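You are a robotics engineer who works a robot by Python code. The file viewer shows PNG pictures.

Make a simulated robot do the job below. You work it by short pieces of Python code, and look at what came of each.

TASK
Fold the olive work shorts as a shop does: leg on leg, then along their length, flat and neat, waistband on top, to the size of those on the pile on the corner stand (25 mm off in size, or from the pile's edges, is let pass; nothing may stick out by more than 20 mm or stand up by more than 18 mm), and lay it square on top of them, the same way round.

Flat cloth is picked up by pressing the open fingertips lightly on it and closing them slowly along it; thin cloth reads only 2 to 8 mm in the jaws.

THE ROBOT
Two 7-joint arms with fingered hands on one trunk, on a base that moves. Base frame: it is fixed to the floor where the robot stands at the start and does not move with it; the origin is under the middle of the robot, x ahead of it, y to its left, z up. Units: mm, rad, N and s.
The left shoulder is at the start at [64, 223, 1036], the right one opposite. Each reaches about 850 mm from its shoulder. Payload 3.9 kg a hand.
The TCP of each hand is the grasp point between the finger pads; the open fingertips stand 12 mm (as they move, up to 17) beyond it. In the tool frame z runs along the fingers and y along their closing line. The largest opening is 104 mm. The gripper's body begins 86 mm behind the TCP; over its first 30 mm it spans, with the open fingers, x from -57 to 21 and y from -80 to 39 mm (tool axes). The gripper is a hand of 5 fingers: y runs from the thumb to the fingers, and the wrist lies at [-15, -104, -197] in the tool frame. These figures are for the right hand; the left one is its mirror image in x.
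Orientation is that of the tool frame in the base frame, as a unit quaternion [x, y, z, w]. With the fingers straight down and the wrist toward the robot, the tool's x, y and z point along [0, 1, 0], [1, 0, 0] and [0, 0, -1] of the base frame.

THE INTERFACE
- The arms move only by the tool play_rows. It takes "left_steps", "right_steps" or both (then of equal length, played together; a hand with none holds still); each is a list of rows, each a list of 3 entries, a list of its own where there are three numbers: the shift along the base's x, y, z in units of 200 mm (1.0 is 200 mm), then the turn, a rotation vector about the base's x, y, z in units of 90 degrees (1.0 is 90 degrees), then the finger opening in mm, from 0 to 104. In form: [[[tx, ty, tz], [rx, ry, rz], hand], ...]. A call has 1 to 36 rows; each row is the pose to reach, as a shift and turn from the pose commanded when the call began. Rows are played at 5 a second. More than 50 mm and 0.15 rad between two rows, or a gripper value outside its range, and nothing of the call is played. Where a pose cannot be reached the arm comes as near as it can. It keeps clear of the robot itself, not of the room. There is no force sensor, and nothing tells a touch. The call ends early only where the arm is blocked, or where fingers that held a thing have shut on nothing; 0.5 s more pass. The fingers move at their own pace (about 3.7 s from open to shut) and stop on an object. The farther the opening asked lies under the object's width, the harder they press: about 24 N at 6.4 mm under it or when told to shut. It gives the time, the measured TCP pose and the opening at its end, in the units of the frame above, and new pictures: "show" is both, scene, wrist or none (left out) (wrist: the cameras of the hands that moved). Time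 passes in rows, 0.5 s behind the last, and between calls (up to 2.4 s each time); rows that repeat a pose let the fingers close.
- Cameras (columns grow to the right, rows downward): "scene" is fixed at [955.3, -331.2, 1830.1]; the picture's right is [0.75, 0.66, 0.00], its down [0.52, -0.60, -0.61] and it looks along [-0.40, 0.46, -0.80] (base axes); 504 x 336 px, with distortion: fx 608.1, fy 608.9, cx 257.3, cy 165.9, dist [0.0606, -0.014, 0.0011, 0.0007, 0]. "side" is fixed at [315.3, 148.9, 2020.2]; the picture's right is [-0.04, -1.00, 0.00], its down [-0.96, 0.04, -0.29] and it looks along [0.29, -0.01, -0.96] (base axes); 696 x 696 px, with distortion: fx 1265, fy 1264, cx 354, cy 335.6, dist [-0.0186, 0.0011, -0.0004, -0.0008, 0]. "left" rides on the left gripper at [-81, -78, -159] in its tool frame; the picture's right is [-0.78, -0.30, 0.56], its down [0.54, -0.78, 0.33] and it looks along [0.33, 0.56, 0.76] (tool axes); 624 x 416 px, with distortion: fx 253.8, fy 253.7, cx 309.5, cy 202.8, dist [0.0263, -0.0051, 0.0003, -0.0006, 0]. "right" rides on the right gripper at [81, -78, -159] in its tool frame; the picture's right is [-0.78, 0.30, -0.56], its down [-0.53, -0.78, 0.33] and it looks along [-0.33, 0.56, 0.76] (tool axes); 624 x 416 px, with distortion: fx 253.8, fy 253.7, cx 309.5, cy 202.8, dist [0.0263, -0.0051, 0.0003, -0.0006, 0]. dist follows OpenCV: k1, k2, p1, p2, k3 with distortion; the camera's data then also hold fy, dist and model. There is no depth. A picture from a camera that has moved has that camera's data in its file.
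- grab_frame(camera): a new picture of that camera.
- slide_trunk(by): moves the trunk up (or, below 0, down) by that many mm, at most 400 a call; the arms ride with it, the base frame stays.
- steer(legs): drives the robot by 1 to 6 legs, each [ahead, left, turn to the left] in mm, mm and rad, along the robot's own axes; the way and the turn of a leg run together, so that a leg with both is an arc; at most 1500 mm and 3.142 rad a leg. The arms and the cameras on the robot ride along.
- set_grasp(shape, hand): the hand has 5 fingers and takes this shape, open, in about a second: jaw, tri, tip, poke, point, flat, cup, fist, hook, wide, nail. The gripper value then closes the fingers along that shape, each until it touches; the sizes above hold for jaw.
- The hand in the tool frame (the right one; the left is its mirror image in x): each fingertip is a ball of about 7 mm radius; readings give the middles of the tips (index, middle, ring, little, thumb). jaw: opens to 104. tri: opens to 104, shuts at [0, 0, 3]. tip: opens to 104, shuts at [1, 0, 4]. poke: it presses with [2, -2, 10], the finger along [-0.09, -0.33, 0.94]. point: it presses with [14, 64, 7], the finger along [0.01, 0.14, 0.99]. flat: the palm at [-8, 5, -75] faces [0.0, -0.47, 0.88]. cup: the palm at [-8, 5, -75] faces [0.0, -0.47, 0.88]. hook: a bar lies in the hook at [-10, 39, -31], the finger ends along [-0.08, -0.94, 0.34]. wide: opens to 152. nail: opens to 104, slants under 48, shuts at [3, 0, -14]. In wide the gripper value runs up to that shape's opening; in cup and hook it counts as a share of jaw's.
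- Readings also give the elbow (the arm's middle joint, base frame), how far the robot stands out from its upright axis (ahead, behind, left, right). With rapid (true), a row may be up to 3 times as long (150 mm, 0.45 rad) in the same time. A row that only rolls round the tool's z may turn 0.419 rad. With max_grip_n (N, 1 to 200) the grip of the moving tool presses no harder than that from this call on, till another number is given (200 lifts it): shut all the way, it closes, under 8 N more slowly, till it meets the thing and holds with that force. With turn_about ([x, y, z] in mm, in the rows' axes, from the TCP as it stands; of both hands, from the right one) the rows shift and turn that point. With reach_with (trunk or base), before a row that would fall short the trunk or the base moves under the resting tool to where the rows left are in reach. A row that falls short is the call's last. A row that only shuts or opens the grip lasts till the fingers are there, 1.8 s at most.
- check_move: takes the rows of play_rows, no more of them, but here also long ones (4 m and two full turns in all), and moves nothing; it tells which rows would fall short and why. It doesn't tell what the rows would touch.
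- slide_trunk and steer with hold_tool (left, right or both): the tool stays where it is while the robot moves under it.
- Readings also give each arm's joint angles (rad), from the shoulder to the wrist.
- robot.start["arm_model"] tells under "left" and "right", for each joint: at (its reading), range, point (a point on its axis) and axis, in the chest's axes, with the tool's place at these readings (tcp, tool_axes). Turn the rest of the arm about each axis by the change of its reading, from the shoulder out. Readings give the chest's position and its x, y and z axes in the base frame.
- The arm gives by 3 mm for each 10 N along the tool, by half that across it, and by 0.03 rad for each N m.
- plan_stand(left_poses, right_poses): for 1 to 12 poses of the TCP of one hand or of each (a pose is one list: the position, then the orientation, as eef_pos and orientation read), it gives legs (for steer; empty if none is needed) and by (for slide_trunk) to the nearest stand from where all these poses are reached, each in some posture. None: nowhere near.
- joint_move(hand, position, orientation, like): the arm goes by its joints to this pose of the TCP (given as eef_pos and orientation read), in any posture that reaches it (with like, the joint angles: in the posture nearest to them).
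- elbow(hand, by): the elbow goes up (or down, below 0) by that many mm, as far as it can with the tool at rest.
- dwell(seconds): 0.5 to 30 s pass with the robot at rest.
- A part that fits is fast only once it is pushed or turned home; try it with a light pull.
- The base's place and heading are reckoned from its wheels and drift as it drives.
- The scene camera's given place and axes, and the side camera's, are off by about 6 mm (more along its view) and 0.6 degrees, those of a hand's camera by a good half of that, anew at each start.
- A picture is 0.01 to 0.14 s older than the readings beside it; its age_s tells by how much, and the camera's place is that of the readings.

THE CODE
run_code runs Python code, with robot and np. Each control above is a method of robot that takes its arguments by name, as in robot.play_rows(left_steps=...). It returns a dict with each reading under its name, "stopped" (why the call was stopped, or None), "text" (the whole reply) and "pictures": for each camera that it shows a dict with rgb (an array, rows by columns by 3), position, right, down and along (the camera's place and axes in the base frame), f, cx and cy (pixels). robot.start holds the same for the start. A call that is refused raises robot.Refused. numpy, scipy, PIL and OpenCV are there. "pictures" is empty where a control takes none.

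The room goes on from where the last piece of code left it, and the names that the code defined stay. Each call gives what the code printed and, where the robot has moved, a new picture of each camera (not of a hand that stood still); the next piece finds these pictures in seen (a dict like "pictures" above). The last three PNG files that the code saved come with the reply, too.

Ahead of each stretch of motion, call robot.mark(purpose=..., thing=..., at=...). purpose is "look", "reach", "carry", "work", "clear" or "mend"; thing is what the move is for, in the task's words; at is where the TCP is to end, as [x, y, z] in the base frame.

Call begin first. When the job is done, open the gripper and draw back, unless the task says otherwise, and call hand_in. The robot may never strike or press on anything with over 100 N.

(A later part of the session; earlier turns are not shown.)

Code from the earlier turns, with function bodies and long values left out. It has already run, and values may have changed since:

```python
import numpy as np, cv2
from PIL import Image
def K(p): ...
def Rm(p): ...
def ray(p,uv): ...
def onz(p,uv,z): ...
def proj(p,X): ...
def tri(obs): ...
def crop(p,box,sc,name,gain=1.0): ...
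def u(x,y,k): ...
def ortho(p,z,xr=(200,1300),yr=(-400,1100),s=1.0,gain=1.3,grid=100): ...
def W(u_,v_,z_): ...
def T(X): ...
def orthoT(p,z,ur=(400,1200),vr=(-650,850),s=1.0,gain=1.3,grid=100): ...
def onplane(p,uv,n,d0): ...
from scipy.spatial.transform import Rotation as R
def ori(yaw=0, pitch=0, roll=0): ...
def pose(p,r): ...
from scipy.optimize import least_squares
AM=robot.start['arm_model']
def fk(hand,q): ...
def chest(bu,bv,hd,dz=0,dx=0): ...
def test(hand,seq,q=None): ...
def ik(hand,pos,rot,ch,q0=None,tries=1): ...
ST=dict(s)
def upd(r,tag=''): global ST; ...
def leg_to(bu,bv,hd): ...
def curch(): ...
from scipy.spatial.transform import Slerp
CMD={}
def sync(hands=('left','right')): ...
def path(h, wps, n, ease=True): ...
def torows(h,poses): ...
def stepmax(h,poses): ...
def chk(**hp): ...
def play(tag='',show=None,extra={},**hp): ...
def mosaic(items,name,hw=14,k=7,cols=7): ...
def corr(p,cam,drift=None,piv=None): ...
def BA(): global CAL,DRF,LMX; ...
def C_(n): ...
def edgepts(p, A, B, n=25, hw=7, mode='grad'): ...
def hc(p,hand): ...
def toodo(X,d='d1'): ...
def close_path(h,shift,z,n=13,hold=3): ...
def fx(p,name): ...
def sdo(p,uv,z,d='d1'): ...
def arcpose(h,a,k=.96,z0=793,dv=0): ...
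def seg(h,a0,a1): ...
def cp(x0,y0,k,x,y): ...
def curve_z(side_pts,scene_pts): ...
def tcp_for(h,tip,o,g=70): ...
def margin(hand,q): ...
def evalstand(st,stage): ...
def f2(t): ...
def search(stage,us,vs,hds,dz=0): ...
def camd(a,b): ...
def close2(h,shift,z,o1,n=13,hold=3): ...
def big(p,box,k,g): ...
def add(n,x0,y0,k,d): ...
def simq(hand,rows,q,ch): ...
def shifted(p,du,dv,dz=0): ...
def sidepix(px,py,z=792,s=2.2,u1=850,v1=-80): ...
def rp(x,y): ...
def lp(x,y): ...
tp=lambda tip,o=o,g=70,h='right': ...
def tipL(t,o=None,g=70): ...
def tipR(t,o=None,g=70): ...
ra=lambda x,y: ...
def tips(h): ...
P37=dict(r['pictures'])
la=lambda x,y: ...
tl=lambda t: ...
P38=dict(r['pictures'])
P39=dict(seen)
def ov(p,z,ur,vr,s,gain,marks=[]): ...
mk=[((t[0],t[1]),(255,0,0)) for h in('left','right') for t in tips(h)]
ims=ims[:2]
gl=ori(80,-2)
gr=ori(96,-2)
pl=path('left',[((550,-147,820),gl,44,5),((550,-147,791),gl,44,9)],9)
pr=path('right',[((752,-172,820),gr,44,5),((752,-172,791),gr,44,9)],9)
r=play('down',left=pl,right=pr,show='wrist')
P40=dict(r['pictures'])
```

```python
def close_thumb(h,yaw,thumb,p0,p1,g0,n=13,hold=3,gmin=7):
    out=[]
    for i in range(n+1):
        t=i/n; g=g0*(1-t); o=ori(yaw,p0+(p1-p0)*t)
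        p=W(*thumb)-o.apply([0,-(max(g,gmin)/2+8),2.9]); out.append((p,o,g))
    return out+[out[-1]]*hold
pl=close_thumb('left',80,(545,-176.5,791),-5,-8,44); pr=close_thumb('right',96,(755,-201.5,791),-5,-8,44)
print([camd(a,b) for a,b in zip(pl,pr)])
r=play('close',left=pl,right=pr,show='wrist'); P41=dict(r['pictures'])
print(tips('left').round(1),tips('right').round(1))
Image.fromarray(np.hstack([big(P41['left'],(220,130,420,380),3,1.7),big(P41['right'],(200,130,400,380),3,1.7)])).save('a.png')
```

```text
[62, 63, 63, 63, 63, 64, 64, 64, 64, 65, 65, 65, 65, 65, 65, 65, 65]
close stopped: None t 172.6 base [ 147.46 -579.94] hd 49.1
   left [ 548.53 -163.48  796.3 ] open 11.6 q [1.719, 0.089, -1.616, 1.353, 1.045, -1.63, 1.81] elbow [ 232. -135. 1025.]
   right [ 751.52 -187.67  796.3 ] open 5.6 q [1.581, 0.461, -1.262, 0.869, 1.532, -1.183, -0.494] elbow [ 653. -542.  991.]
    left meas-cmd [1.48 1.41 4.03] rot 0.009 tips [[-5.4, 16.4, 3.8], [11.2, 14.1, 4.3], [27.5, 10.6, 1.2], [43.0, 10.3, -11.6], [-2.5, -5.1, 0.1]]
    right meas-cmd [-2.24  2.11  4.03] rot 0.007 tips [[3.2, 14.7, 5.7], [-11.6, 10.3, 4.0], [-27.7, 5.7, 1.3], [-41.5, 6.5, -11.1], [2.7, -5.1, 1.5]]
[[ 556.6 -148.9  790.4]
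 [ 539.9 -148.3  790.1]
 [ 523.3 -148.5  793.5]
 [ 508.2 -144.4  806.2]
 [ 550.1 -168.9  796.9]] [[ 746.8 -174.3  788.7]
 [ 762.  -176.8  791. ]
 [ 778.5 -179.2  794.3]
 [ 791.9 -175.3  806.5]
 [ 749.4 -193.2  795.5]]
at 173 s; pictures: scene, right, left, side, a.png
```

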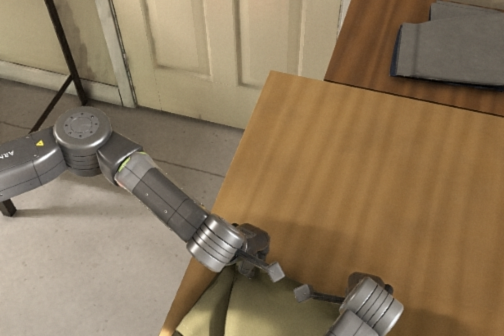

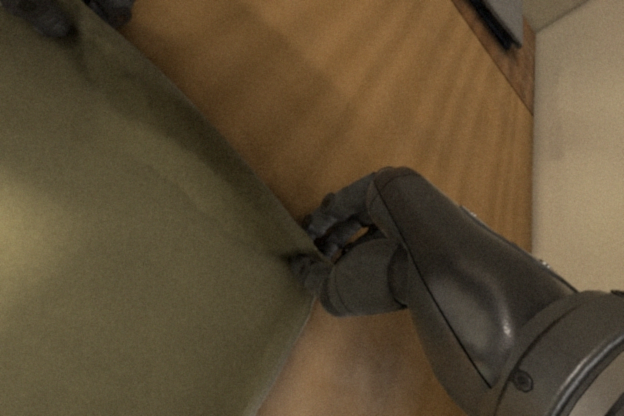

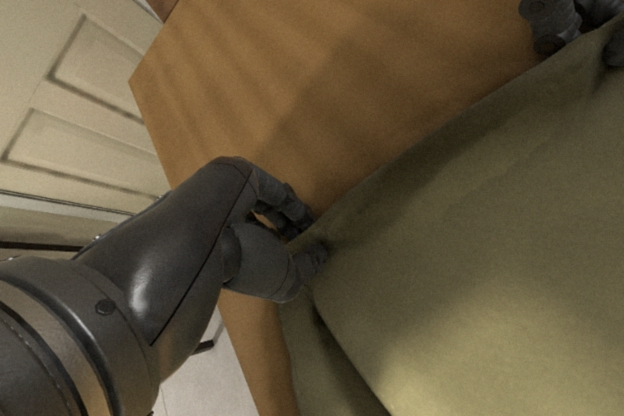

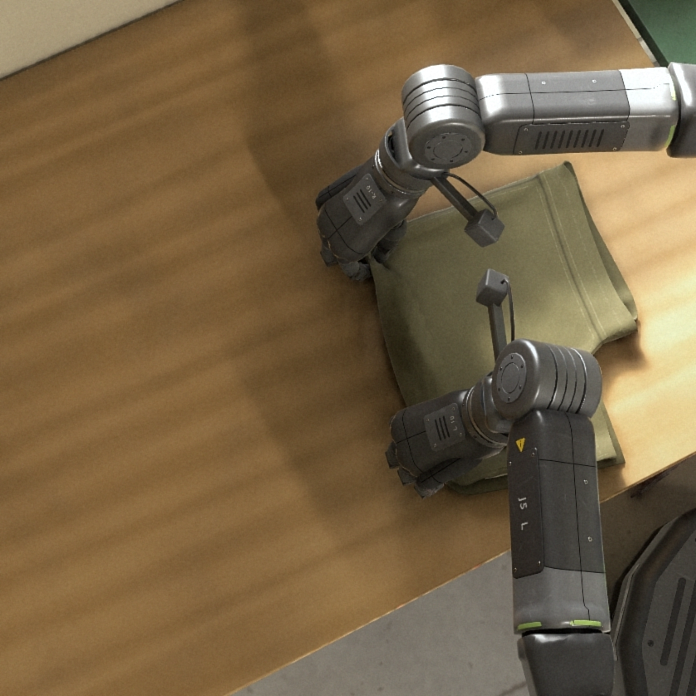

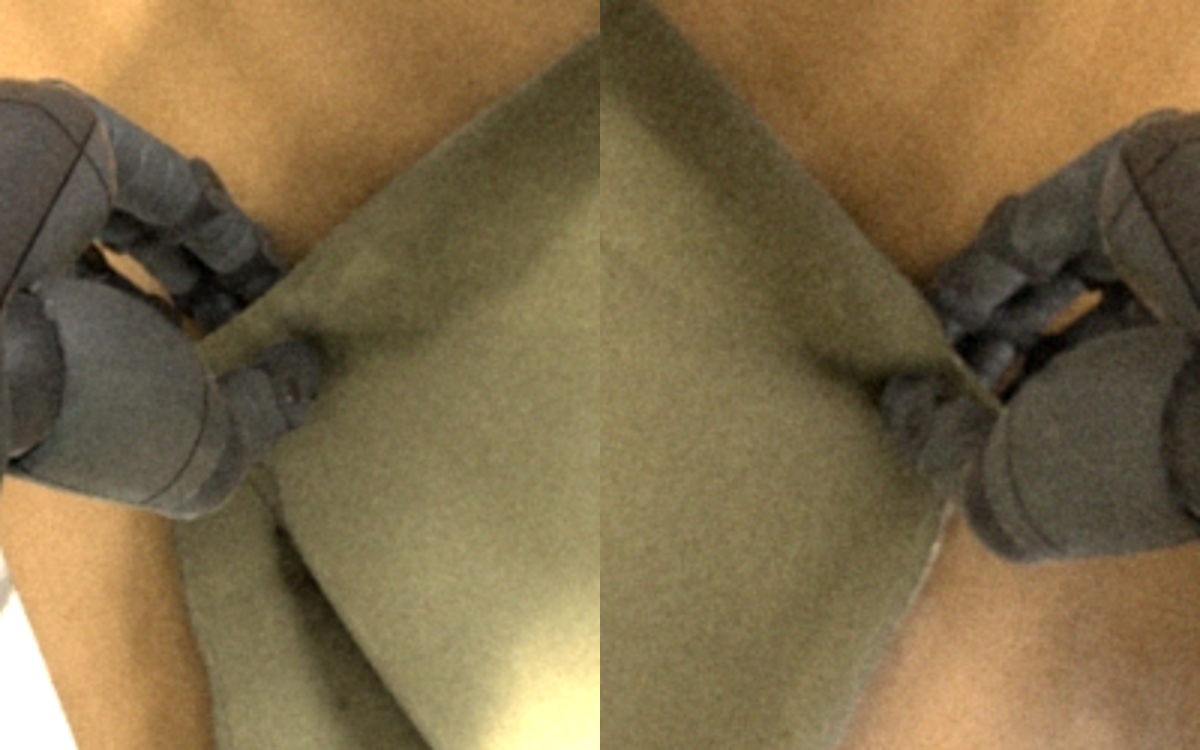

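```python
for h in('left','right'):
    q=np.array(ST[h+'_joint angles']); 
    for q4 in(0.075,0.3,0.5,0.87):
        q[3]=q4; _,_,pts=fk(h,q); print(h,q4,'sh-wrist %.0f'%np.linalg.norm(pts[5]-pts[1]),end=' | ')
    c,A=curch(); print('shoulder',T(c+A@pts[1]).round(), 'upper %.0f fore %.0f'%(np.linalg.norm(pts[3]-pts[1]),np.linalg.norm(pts[5]-pts[3])))
def ike(hand,pos,rot,ch,q0,el_t=None,w=0.02):
    c,A=ch; pl=A.T@(np.array(pos)-c); Rl=A.T@rot.as_matrix()
    lo,hi=np.array(AM[hand]['range']).T; mid=(lo+hi)/2; half=(hi-lo)/2; lo=lo+.04;hi=hi-.04
    qs=np.clip(np.array(q0,float),lo+1e-3,hi-1e-3)
    def f(q):
        p,Rq,pts=fk(hand,q)
        ex=[] if el_t is None else w*(T(c+A@pts[3])-np.array(el_t))
        return np.r_[p-pl,200*R.from_matrix(Rq@Rl.T).as_rotvec(),0.3*(q-qs),2*((q-mid)/half)**6,ex]
    r=least_squares(f,qs,bounds=(lo,hi),max_nfev=80); q=r.x; _,_,pts=fk(hand,q)
    return np.linalg.norm(r.fun[:6]),q,T(c+A@pts[3]),T(c+A@pts[5])
QL=[1.2,0.2,-0.5,1.5,0.4,-1.3,0.3]; QR=[1.4,0.6,-1.0,1.5,0.8,-1.3,0.5]
for st in [(140,430,0),(140,420,5),(140,400,10),(140,430,10),(150,440,0),(140,440,-8)]:
    print(st)
    for pit in(10,20,30):
        a=ike('left',W(945,700,835),ori(2,pit),chest(*st),QL); b=ike('right',W(965,490,835),ori(18,pit),chest(*st),QR)
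        print('  ',pit,'L err %.0f'%a[0],a[1].round(1),a[2].round(),' R err %.0f'%b[0],b[1].round(1),b[2].round())
```

```text
left 0.075 sh-wrist 631 | left 0.3 sh-wrist 629 | left 0.5 sh-wrist 620 | left 0.87 sh-wrist 588 | shoulder [  25. -389. 1038.] upper 328 fore 303
right 0.075 sh-wrist 631 | right 0.3 sh-wrist 629 | right 0.5 sh-wrist 620 | right 0.87 sh-wrist 588 | shoulder [ 361. -683. 1037.] upper 328 fore 303
(140, 430, 0)
   10 L err 0 [ 1.4  0.3 -0.5  0.7  0.5 -1.   0.2] [512. 731. 945.]  R err 32 [ 1.7 -0.3 -1.3  0.1  1.1 -0.6  0.2] [ 515.  318. 1016.]
   20 L err 0 [ 1.3  0.3 -0.5  1.   0.4 -0.9  0.3] [490. 749. 901.]  R err 12 [ 1.7 -0.3 -1.4  0.1  1.2 -0.5  0.2] [ 515.  317. 1006.]
   30 L err 0 [ 1.1  0.3 -0.4  1.1  0.3 -0.8  0.3] [469. 758. 868.]  R err 0 [ 1.6 -0.1 -1.4  0.4  0.7 -0.4  0.7] [523. 276. 984.]
(140, 420, 5)
   10 L err 0 [ 1.6  0.1 -0.6  0.4  0.6 -0.9  0.1] [506. 707. 984.]  R err 19 [ 1.7 -0.2 -1.4  0.1  1.2 -0.7  0.2] [ 533.  319. 1019.]
   20 L err 0 [ 1.4  0.2 -0.6  0.8  0.4 -0.8  0.2] [483. 736. 925.]  R err 0 [ 1.6 -0.1 -1.3  0.3  1.  -0.6  0.4] [ 540.  292. 1001.]
   30 L err 0 [ 1.2  0.3 -0.5  1.   0.3 -0.7  0.3] [462. 748. 887.]  R err 0 [ 1.5  0.  -1.3  0.7  0.5 -0.5  0.8] [543. 241. 963.]
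(140, 400, 10)
   10 L err 11 [ 1.7 -0.  -0.6  0.1  0.6 -0.7 -0.1] [ 492.  672. 1020.]  R err 9 [ 1.7 -0.1 -1.3  0.1  1.1 -0.7  0.2] [ 548.  315. 1021.]
   20 L err 0 [ 1.5  0.1 -0.7  0.5  0.6 -0.7  0.1] [477. 710. 961.]  R err 0 [ 1.6  0.  -1.2  0.6  0.7 -0.7  0.6] [562. 253. 983.]
   30 L err 0 [ 1.3  0.2 -0.6  0.8  0.4 -0.6  0.3] [456. 729. 914.]  R err 0 [ 1.5  0.1 -1.1  0.8  0.3 -0.6  0.8] [558. 222. 946.]
(140, 430, 10)
   10 L err 9 [ 1.7 -0.1 -0.7  0.1  0.7 -0.7  0. ] [ 493.  687. 1020.]  R err 1 [ 1.7 -0.1 -1.2  0.2  1.  -0.8  0.2] [ 556.  323. 1019.]
   20 L err 0 [ 1.5  0.1 -0.7  0.6  0.5 -0.7  0.2] [478. 732. 959.]  R err 0 [ 1.5  0.1 -1.1  0.7  0.7 -0.7  0.5] [564. 251. 969.]
   30 L err 0 [ 1.3  0.1 -0.7  0.8  0.3 -0.6  0.4] [458. 750. 913.]  R err 0 [ 1.4  0.2 -1.1  0.9  0.4 -0.7  0.7] [556. 226. 933.]
(150, 440, 0)
   10 L err 0 [ 1.4  0.3 -0.5  0.8  0.4 -1.1  0.2] [517. 746. 932.]  R err 22 [ 1.7 -0.3 -1.2  0.1  1.1 -0.7  0.1] [ 526.  325. 1018.]
   20 L err 0 [ 1.2  0.3 -0.5  1.   0.3 -1.   0.3] [495. 761. 892.]  R err 1 [ 1.7 -0.2 -1.4  0.2  1.2 -0.5  0.2] [ 528.  318. 1007.]
   30 L err 0 [ 1.1  0.3 -0.4  1.2  0.2 -0.8  0.4] [474. 768. 860.]  R err 0 [ 1.5 -0.  -1.3  0.6  0.6 -0.5  0.8] [536. 252. 971.]
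(140, 440, -8)
   10 L err 0 [ 1.3  0.5 -0.4  1.   0.4 -1.2  0.2] [524. 754. 913.]  R err 55 [ 1.7 -0.4 -1.6  0.2  1.3 -0.5  0.2] [ 489.  302. 1012.]
   20 L err 0 [ 1.1  0.5 -0.3  1.2  0.4 -1.   0.3] [501. 766. 877.]  R err 37 [ 1.6 -0.4 -1.6  0.2  1.2 -0.4  0.3] [ 488.  303. 1002.]
   30 L err 0 [ 1.   0.5 -0.3  1.3  0.2 -0.9  0.4] [479. 769. 846.]  R err 21 [ 1.6 -0.4 -1.6  0.2  1.  -0.3  0.5] [486. 303. 989.]
at 173 s; pictures: none, as the robot has not moved
```

```python
def duo(c,phi,pit,h=104.1,yl=-3,yr=13,g=0,t=None):
    a=np.array([np.sin(np.radians(phi)),-np.cos(np.radians(phi)),0]); c=np.array(c,float)
    ex=() if t is None else (t,)
    return (tuple(c-h*a),ori(phi+yl,pit),g)+ex,(tuple(c+h*a),ori(phi+yr,pit),g)+ex
def duopath(wps,n,ease=True):
    return path('left',[w[0] for w in wps],n,ease),path('right',[w[1] for w in wps],n,ease)
robot.mark(purpose='carry',thing='folded olive work shorts',at=W(965,495,835).tolist())
pl,pr=duopath([duo((649,-186,905),83.1,8)],9)
print([camd(a,b) for a,b in zip(pl,pr)])
r=play('lift1',left=pl,right=pr)
```

```text
[66, 67, 68, 70, 72, 73, 75, 76, 77]
lift1 stopped: None t 175.3 base [ 147.46 -579.94] hd 49.1
   left [ 545.71 -172.94  905.2 ] open 8.4 q [1.92, 0.04, -1.607, 1.485, 1.0, -1.843, 1.881] elbow [ 242. -148. 1090.]
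   right [ 752.08 -198.39  904.9 ] open 4.2 q [1.623, 0.663, -1.134, 1.157, 1.623, -1.119, -0.417] elbow [ 677. -604. 1011.]
    left meas-cmd [0.05 0.56 0.2 ] rot 0.008 tips [[-6.6, 14.9, 5.3], [10.6, 11.5, 4.1], [27.3, 7.7, 0.5], [42.8, 7.5, -12.1], [-3.1, -5.4, 0.0]]
    right meas-cmd [-0.27  0.12 -0.1 ] rot 0.002 tips [[12.4, 12.9, 5.5], [-11.4, 9.9, 4.1], [-28.1, 3.8, 0.6], [-41.1, 4.7, -12.8], [4.9, -6.1, 1.1]]
at 175 s; pictures: scene, right, left, side
```

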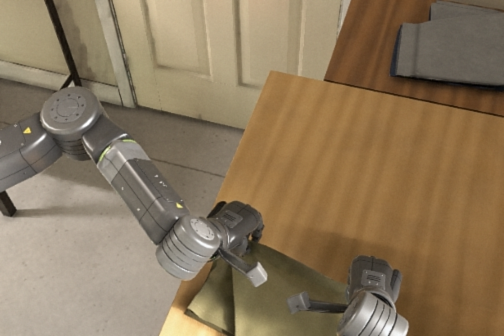

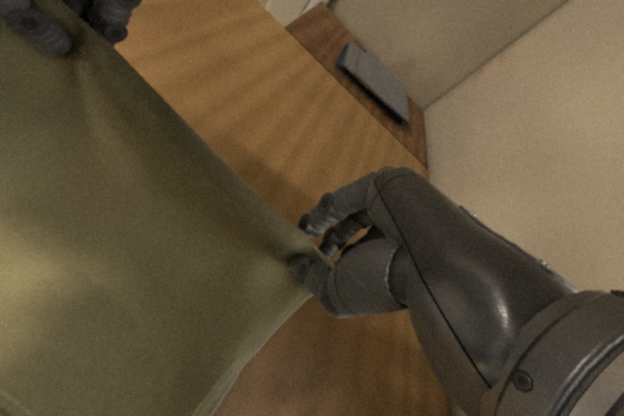

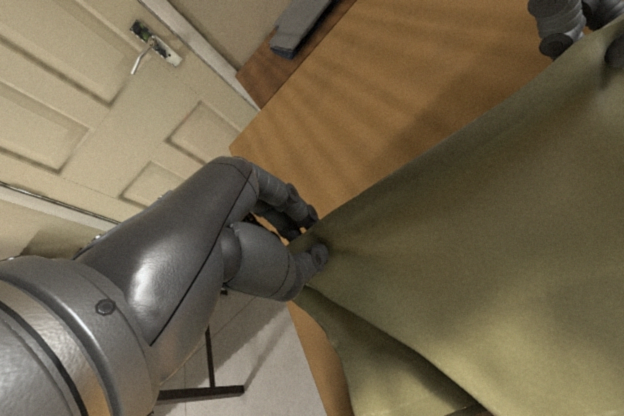

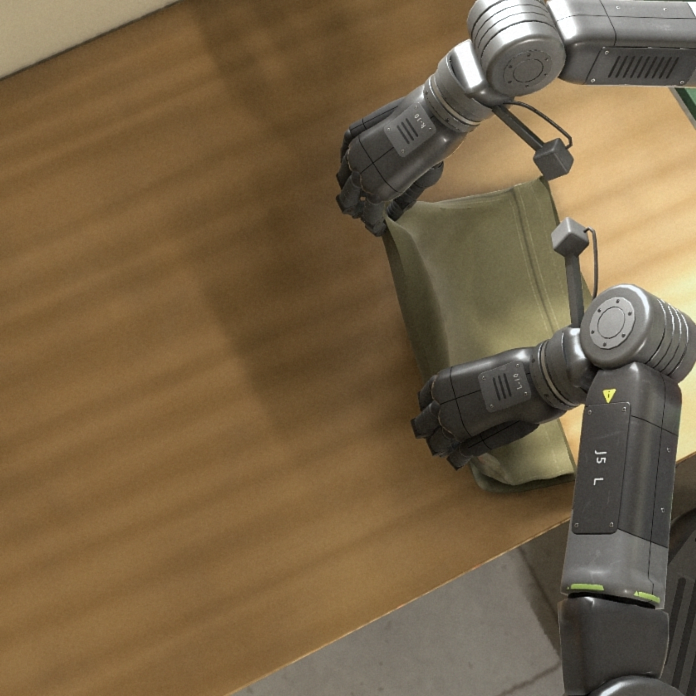

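```python
P42=dict(seen)
pl,pr=duopath([duo((630,-180,1000),80,24,t=7),duo((595,-165,1070),70,36,t=13),duo((532,-138,1100),49,40,t=22)],22)
print([camd(a,b) for a,b in zip(pl,pr)])
for h,p in(('left',pl),('right',pr)):
    for e,q,el in simq(h,p,ST[h+'_joint angles'],curch())[::3]: print(h,round(e,1),el.round(),q.round(2))
c=chk(left=pl,right=pr)
```

```text
[78, 79, 80, 81, 82, 84, 85, 87, 88, 89, 91, 92, 92, 92, 92, 92, 92, 92, 92, 93, 93, 94]
left 0.0 [ 245. -150. 1094.] [ 1.93  0.04 -1.61  1.49  0.99 -1.85  1.89]
left 0.0 [ 241. -152. 1114.] [ 2.    0.04 -1.62  1.54  0.97 -1.89  1.88]
left 0.0 [ 231. -153. 1140.] [ 2.08  0.07 -1.63  1.61  0.93 -1.93  1.86]
left 0.0 [ 201. -143. 1168.] [ 2.17  0.16 -1.63  1.74  0.87 -1.91  1.8 ]
left 0.0 [ 154. -123. 1183.] [ 2.23  0.3  -1.65  1.88  0.78 -1.81  1.72]
left 0.0 [ 101. -101. 1179.] [ 2.25  0.48 -1.63  1.99  0.73 -1.63  1.61]
left 0.0 [  56.  -88. 1167.] [ 2.25  0.63 -1.62  2.04  0.71 -1.45  1.51]
left 0.0 [  25.  -82. 1155.] [ 2.23  0.73 -1.62  2.07  0.69 -1.32  1.44]
right 0.0 [ 680. -605. 1009.] [ 1.63  0.67 -1.12  1.16  1.63 -1.11 -0.41]
right 0.0 [ 683. -619. 1013.] [ 1.63  0.71 -1.09  1.24  1.64 -1.06 -0.37]
right 0.0 [ 687. -637. 1015.] [ 1.63  0.76 -1.04  1.35  1.63 -0.99 -0.29]
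right 0.0 [ 689. -656. 1022.] [ 1.65  0.82 -1.02  1.52  1.51 -0.88 -0.05]
right 0.0 [ 690. -668. 1026.] [ 1.66  0.86 -1.01  1.73  1.22 -0.83  0.33]
right 0.0 [ 689. -655. 1031.] [ 1.69  0.82 -1.    1.88  0.92 -1.    0.68]
right 0.0 [ 687. -634. 1038.] [ 1.72  0.76 -1.02  1.99  0.74 -1.19  0.89]
right 0.0 [ 683. -614. 1043.] [ 1.75  0.69 -1.04  2.05  0.64 -1.34  1.01]
{'left': (np.float64(19.7), 0.058), 'right': (np.float64(19.1), 0.058)}
every row is in reach
left fingertips at the last pose, as now bent (base frame): [[455.0, 129.0, 1105.0], [437.0, 133.0, 1104.0], [419.0, 134.0, 1104.0], [402.0, 132.0, 1114.0], [445.0, 113.0, 1096.0]]
right fingertips at the last pose, as now bent (base frame): [[631.0, 68.0, 1104.0], [654.0, 64.0, 1103.0], [670.0, 57.0, 1101.0], [683.0, 48.0, 1112.0], [636.0, 52.0, 1095.0]]
at 175 s; pictures: scene, side
```

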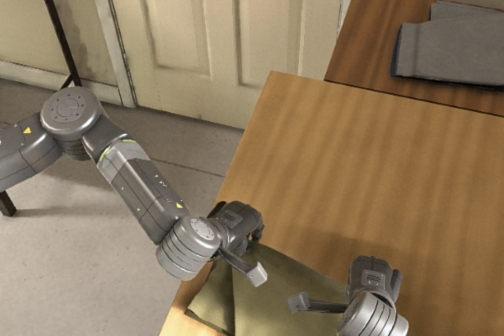

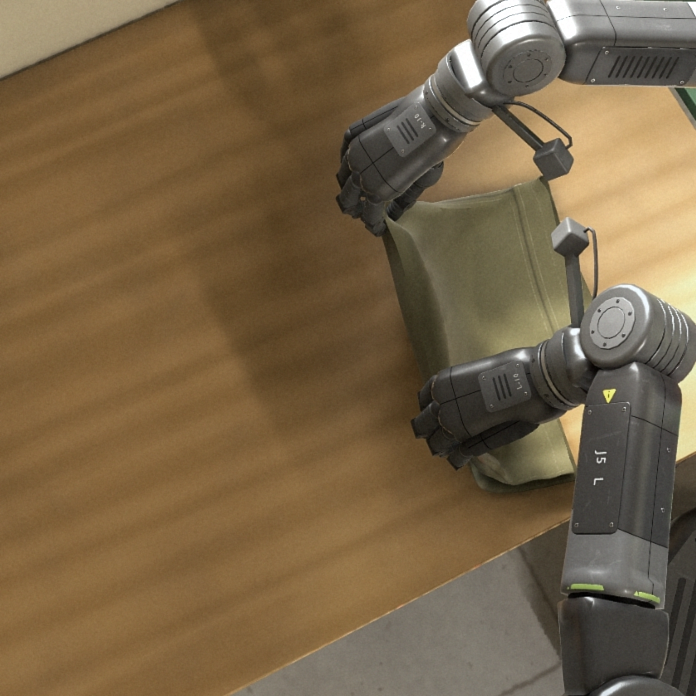

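```python
pl,pr=duopath([duo((637,-183,1000),81,27,t=7),duo((598,-167,1072),71,38,t=13),duo((532,-138,1100),49,40,t=22)],22)
print(min(q[5] for e,q,el in simq('left',pl,ST['left_joint angles'],curch())))
r=play('lift2',left=pl,right=pr)
```

```text
-1.9598309599141537
lift2 stopped: None t 180.4 base [ 147.46 -579.94] hd 49.1
   left [ 452.84  -68.53 1099.9 ] open 3.2 q [2.344, 0.716, -1.745, 2.065, 0.723, -1.265, 1.511] elbow [  17.  -91. 1179.]
   right [ 610.71 -205.48 1100.2 ] open 3.9 q [1.784, 0.714, -1.08, 2.053, 0.654, -1.325, 1.038] elbow [ 681. -619. 1054.]
    left meas-cmd [-0.59  1.18 -0.1 ] rot 0.003 tips [[-12.2, 12.7, 4.9], [10.7, 10.5, 4.4], [28.0, 5.4, 1.0], [42.9, 5.8, -12.1], [-7.6, -5.8, 2.0]]
    right meas-cmd [0.15 0.81 0.2 ] rot 0.006 tips [[12.8, 11.2, 4.9], [-11.5, 11.5, 4.6], [-28.1, 3.8, 0.6], [-41.1, 4.7, -12.8], [2.7, -6.6, 0.2]]
at 181 s; pictures: scene, right, left, side
```

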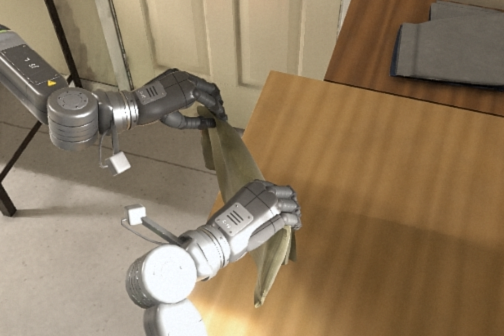

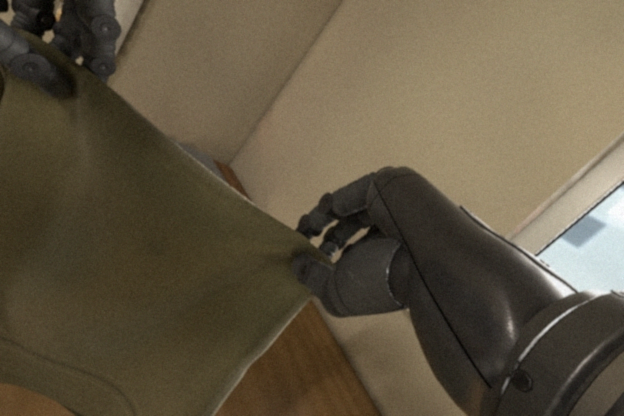

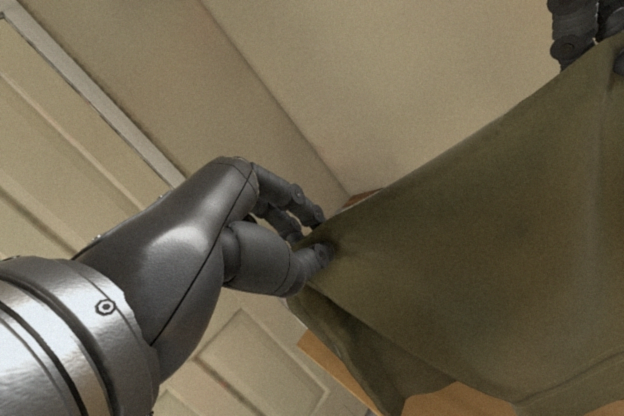

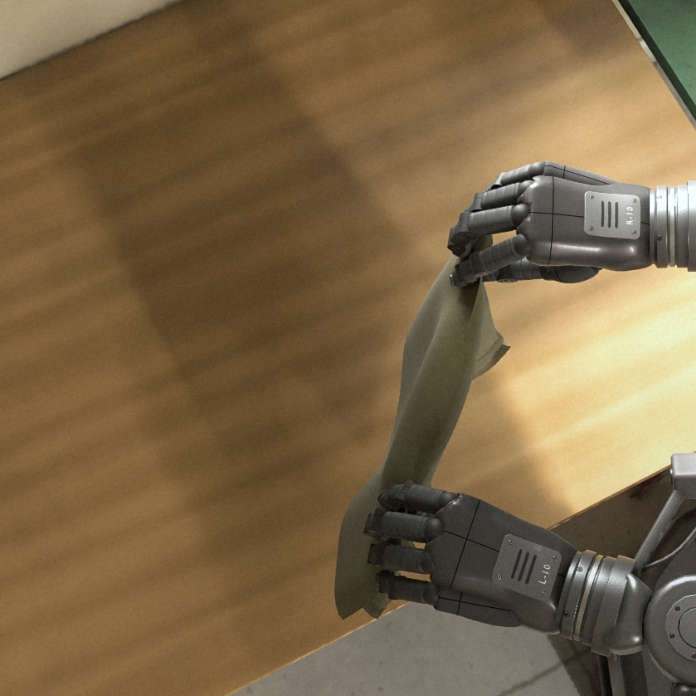

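```python
P43=dict(seen)
Image.fromarray(np.vstack([np.hstack([big(P['left'],(250,170,380,300),5,2.0),big(P['right'],(250,170,380,300),5,2.0)]) for P in (P42,P43)])).save('a.png')
Image.fromarray(np.hstack([big(P43['right'],(0,0,140,130),5,2.2),big(P43['left'],(494,0,624,130),5,2.2)])).save('b.png')
crop(P43['scene'],(150,60,320,320),4,'c.png',1.3)
```

```text
at 181 s; pictures: a.png, b.png, c.png
```

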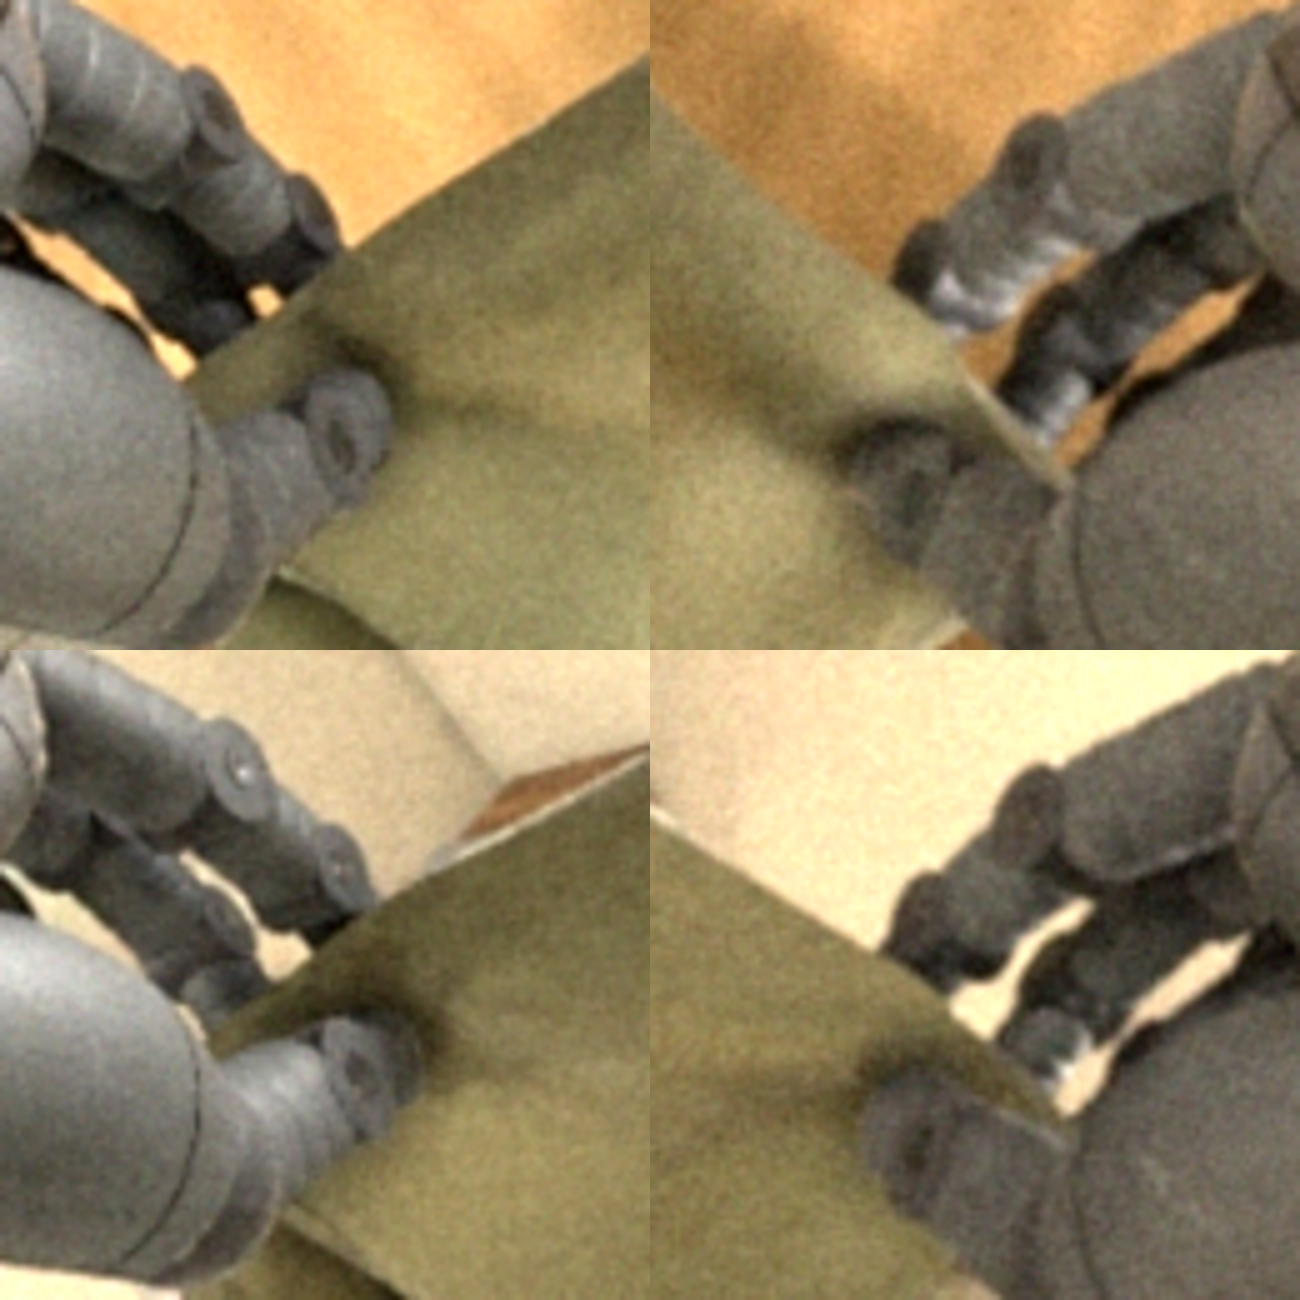

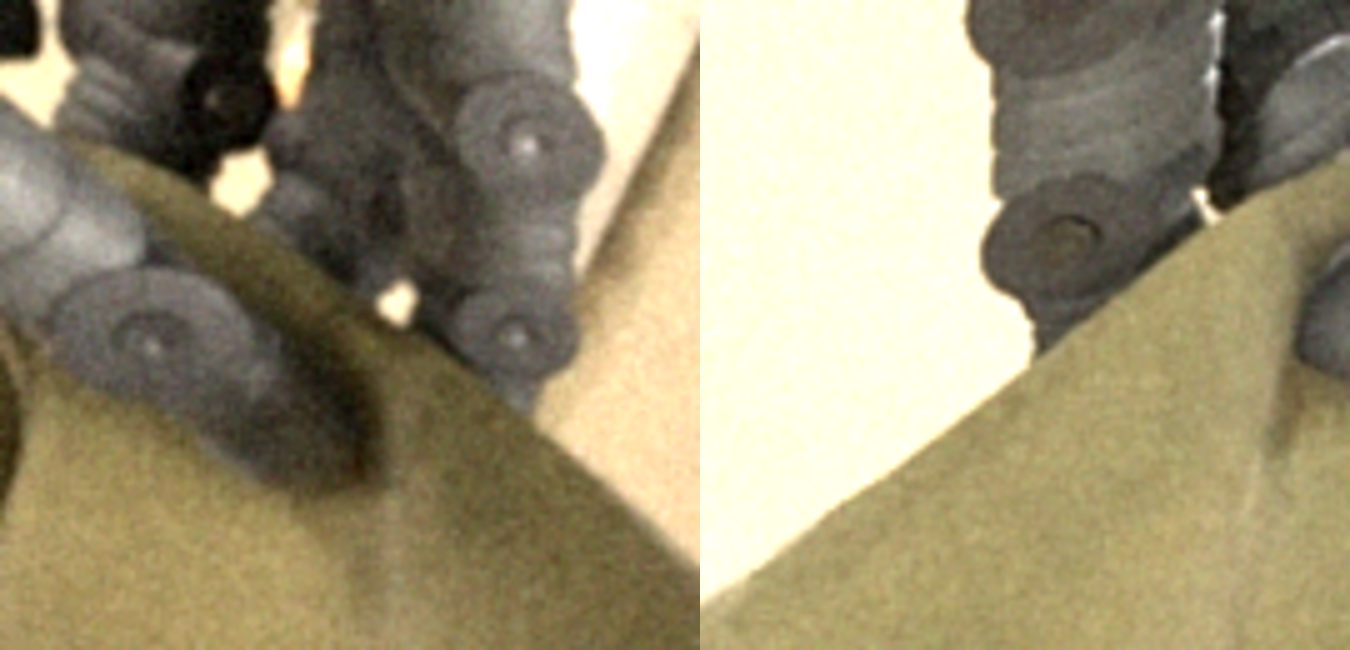

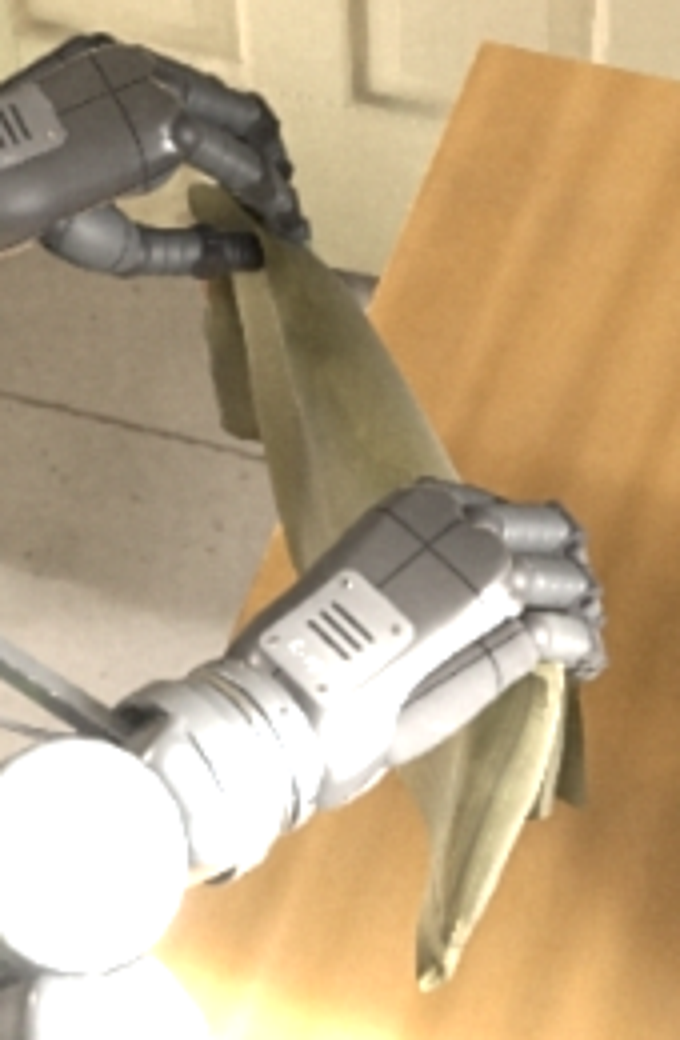

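```python
ch=curch(); q=np.array(ST['left_joint angles']); b=T([*ST['robot x, y, heading'][:2],0]); hd=np.radians(49.1)
def bf(p): d=np.array(p)[:2]-b[:2]; return np.array([d[0]*np.cos(hd)+d[1]*np.sin(hd),-d[0]*np.sin(hd)+d[1]*np.cos(hd),p[2]]).round()
def nullstep(hand,q,pos,rot,ch,zt):
    c,A=ch; pl=A.T@(np.array(pos)-c); Rl=A.T@rot.as_matrix(); lo,hi=np.array(AM[hand]['range']).T
    def f(x):
        p,Rq,pts=fk(hand,x); return np.r_[p-pl,200*R.from_matrix(Rq@Rl.T).as_rotvec(),0.1*((c+A@pts[3])[2]-zt),0.3*(x-q)]
    r=least_squares(f,q,bounds=(lo+.01,hi-.01)); _,_,pts=fk(hand,r.x); return r.x,T(c+A@pts[3]),np.linalg.norm(r.fun[:6])
QS={}
for zt in list(range(1150,900,-50))+list(range(900,835,-10)):
    q,el,e=nullstep('left',q,CMD['left']['p'],CMD['left']['r'],ch,zt); QS[zt]=q; print(zt,bf(el),q.round(2),round(e,1))
print(bf(T(ST['right_elbow'])))
```

```text
1150 [ 299.  419. 1150.] [ 2.21  0.73 -1.59  2.06  0.69 -1.33  1.42] 0.0
1100 [ 321.  414. 1100.] [ 1.98  0.7  -1.32  2.06  0.61 -1.45  1.27] 0.0
1050 [ 339.  398. 1050.] [ 1.76  0.64 -1.06  2.06  0.53 -1.55  1.11] 0.0
1000 [ 354.  368. 1000.] [ 1.58  0.53 -0.83  2.06  0.42 -1.64  0.93] 0.0
950 [364. 321. 950.] [ 1.42  0.36 -0.61  2.06  0.26 -1.72  0.7 ] 0.0
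900 [362. 234. 900.] [ 1.26  0.07 -0.35  2.06  0.02 -1.77  0.35] 0.0
890 [357. 199. 890.] [ 1.23 -0.04 -0.27  2.06 -0.07 -1.77  0.23] 0.0
880 [344. 141. 883.] [ 1.19 -0.23 -0.15  2.06 -0.21 -1.74  0.02] 0.0
870 [343. 139. 883.] [ 1.19 -0.23 -0.14  2.06 -0.22 -1.74  0.01] 0.2
860 [343. 139. 883.] [ 1.19 -0.23 -0.14  2.06 -0.22 -1.74  0.01] 0.3
850 [343. 139. 883.] [ 1.19 -0.23 -0.14  2.06 -0.22 -1.74  0.01] 0.5
840 [343. 139. 883.] [ 1.19 -0.23 -0.14  2.06 -0.22 -1.74  0.01] 0.6
[ 319. -429. 1054.]
at 181 s; pictures: none, as the robot has not moved
```

```python
def rowsof(wps,n):
    out=[[],[]]
    for k in(0,1):
        for a,b_ in zip(wps[:-1],wps[1:]):
            sl=Slerp([0,1],R.concatenate([a[k][1],b_[k][1]]))
            for i in range(1,n+1): out[k].append((W(*(np.array(a[k][0])+(np.array(b_[k][0])-np.array(a[k][0]))*i/n)),sl(i/n),0))
    return out
for st,zt in [((140,400,7),890),((140,385,8),890),((135,380,5),890),((140,385,8),880)]:
    h_=np.radians(st[2]); c0=(st[0]+585*np.cos(h_),st[1]+585*np.sin(h_),1100)
    wps=[duo(c0,st[2],40),duo((712,575,1075),5.5,40),duo((835,587,950),5.5,32),duo((955,598,836),5.5,25)]
    rl,rr=rowsof(wps,6); print(st,zt)
    print('  L',[(round(e),el.round().astype(int).tolist(),round(q[5],1),round(q[3],1)) for e,q,el in simq('left',rl,QS[zt],chest(*st))[2::3]])
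    print('  R',[(round(e),el.round().astype(int).tolist(),round(q[1],1),round(q[3],1)) for e,q,el in simq('right',rr,ST['right_joint angles'],chest(*st))[2::3]])
```

```text
(140, 400, 7) 890
  L [(0, [461, 674, 874], np.float64(-1.7), np.float64(2.1)), (0, [447, 702, 860], np.float64(-1.7), np.float64(2.1)), (0, [432, 697, 837], np.float64(-1.5), np.float64(1.9)), (0, [431, 692, 835], np.float64(-1.3), np.float64(1.6)), (0, [445, 687, 852], np.float64(-1.1), np.float64(1.3)), (0, [473, 680, 900], np.float64(-0.8), np.float64(0.8))]
  R [(0, [534, 59, 1052], np.float64(0.6), np.float64(2.0)), (0, [551, 108, 1053], np.float64(0.4), np.float64(2.0)), (0, [552, 113, 1022], np.float64(0.4), np.float64(1.8)), (0, [555, 133, 1000], np.float64(0.3), np.float64(1.5)), (0, [557, 171, 987], np.float64(0.2), np.float64(1.2)), (0, [550, 254, 984], np.float64(-0.0), np.float64(0.5))]
(140, 385, 8) 890
  L [(0, [456, 667, 874], np.float64(-1.7), np.float64(2.1)), (0, [441, 696, 861], np.float64(-1.7), np.float64(2.1)), (0, [427, 689, 839], np.float64(-1.5), np.float64(1.9)), (0, [428, 683, 838], np.float64(-1.3), np.float64(1.6)), (0, [443, 678, 856], np.float64(-1.1), np.float64(1.3)), (0, [472, 672, 909], np.float64(-0.8), np.float64(0.7))]
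  R [(0, [542, 55, 1053], np.float64(0.6), np.float64(2.0)), (0, [558, 108, 1054], np.float64(0.4), np.float64(2.0)), (0, [559, 112, 1024], np.float64(0.4), np.float64(1.8)), (0, [560, 131, 1001], np.float64(0.3), np.float64(1.5)), (0, [561, 168, 987], np.float64(0.2), np.float64(1.1)), (0, [552, 252, 985], np.float64(-0.0), np.float64(0.5))]
(135, 380, 5) 890
  L [(0, [463, 653, 873], np.float64(-1.8), np.float64(2.1)), (0, [447, 690, 860], np.float64(-1.7), np.float64(2.1)), (0, [432, 683, 837], np.float64(-1.5), np.float64(1.9)), (0, [432, 677, 835], np.float64(-1.3), np.float64(1.6)), (0, [446, 672, 852], np.float64(-1.1), np.float64(1.3)), (0, [475, 666, 900], np.float64(-0.8), np.float64(0.8))]
  R [(0, [524, 41, 1053], np.float64(0.5), np.float64(2.0)), (0, [543, 107, 1056], np.float64(0.3), np.float64(1.9)), (0, [545, 114, 1026], np.float64(0.3), np.float64(1.7)), (0, [546, 136, 1004], np.float64(0.2), np.float64(1.4)), (0, [545, 179, 992], np.float64(0.1), np.float64(1.0)), (7, [519, 297, 1000], np.float64(-0.3), np.float64(0.1))]
(140, 385, 8) 880
  L [(0, [459, 606, 871], np.float64(-1.7), np.float64(2.1)), (0, [453, 635, 863], np.float64(-1.7), np.float64(2.1)), (0, [438, 632, 841], np.float64(-1.5), np.float64(1.9)), (0, [437, 633, 839], np.float64(-1.3), np.float64(1.6)), (0, [449, 639, 857], np.float64(-1.1), np.float64(1.3)), (0, [475, 651, 909], np.float64(-0.8), np.float64(0.7))]
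  R [(0, [542, 55, 1053], np.float64(0.6), np.float64(2.0)), (0, [558, 108, 1054], np.float64(0.4), np.float64(2.0)), (0, [559, 112, 1024], np.float64(0.4), np.float64(1.8)), (0, [560, 131, 1001], np.float64(0.3), np.float64(1.5)), (0, [561, 168, 987], np.float64(0.2), np.float64(1.1)), (0, [552, 252, 985], np.float64(-0.0), np.float64(0.5))]
at 181 s; pictures: none, as the robot has not moved
```

```python
r=robot.elbow(hand='left',by=-292); upd(r,'elbowL'); print(bf(T(ST['left_elbow'])),ST['left_fingertips'],ST['right_fingertips'],ST['stands out'])
```

```text
elbowL stopped: None t 184.0 base [ 147.46 -579.94] hd 49.1
   left [ 454.55  -69.6  1099.7 ] open 3.1 q [1.234, -0.044, -0.271, 2.065, -0.07, -1.773, 0.222] elbow [ 231. -180.  890.]
   right [ 610.81 -206.51 1099.5 ] open 3.9 q [1.782, 0.716, -1.079, 2.058, 0.651, -1.323, 1.047] elbow [ 682. -620. 1053.]
[358. 199. 890.] [[-12.2, 12.7, 4.9], [10.7, 10.5, 4.4], [28.0, 5.4, 1.0], [43.2, 5.4, -11.9], [-7.6, -5.8, 2.0]] [[12.8, 11.2, 4.9], [-11.5, 11.5, 4.6], [-28.1, 3.8, 0.6], [-41.1, 4.7, -12.8], [2.7, -6.6, 0.2]] [620.0, 430.0, 280.0, 500.0]
at 184 s; pictures: scene, side
```

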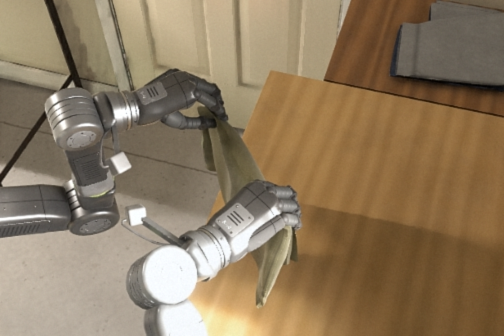

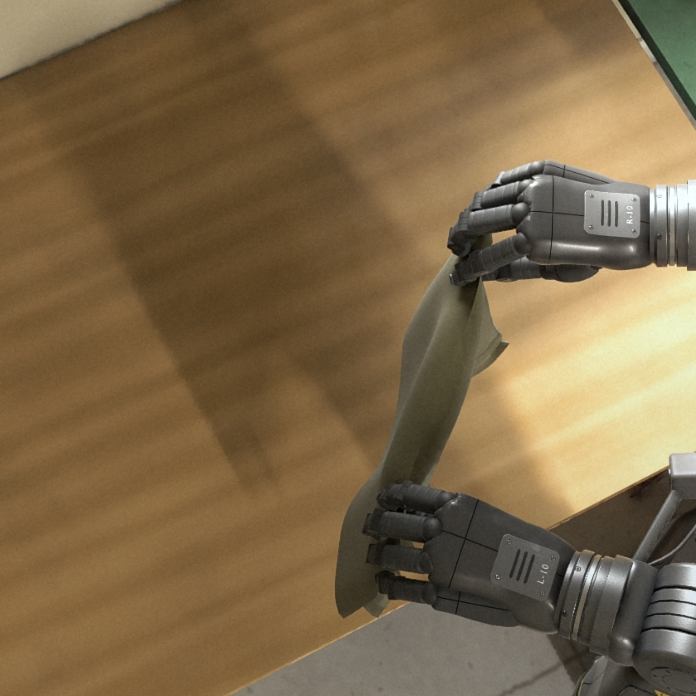

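```python
P44=dict(seen)
a=orthoT(hc(P39['left'],'left'),781,(350,1150),(-350,800),0.9,1.6,100)
b_=orthoT(hc(P42['right'],'right'),781,(350,1150),(-350,800),0.9,1.6,100)
Image.fromarray(np.vstack([a,b_])).save('a.png')
print({k:np.round(T(v),1).tolist() for k,v in LMX.items()} if isinstance(LMX,dict) else LMX)
crop(P44['side'],(320,220,540,640),3,'b.png',1.6)
crop(P44['scene'],(150,60,320,320),4,'c.png',1.3)
```

```text
{'A': [961.3, 139.2, 790.4], 'B': [960.6, 99.0, 789.2], 'C': [765.7, 74.7, 784.9], 'D': [769.9, -153.7, 782.9], 'E': [570.5, 131.6, 792.3], 'F': [564.9, 91.3, 800.8], 'G': [806.3, -340.6, 785.5], 'H': [737.1, -341.8, 786.8], 'I': [1086.3, -337.1, 789.9], 'J': [456.6, -345.5, 791.6], 'p1': [724.0, 431.1, 799.3], 'p2': [706.1, 619.5, 803.9], 'p3': [763.2, 723.2, 800.6], 'p4': [709.6, 440.6, 782.9], 'p5': [744.8, 631.7, 800.1], 'p6': [982.0, 457.6, 812.5], 'p7': [959.7, 730.1, 807.7], 'p8': [967.0, 452.6, 794.1], 'p9': [773.7, 748.7, 794.1], 's1': [558.0, 384.8, 776.4], 's2': [551.8, 776.7, 775.4], 's3': [1113.0, 389.0, 779.2], 's4': [1100.3, 764.8, 783.5], 'w1': [580.0, 130.0, 801.4]}
at 184 s; pictures: a.png, b.png, c.png
```

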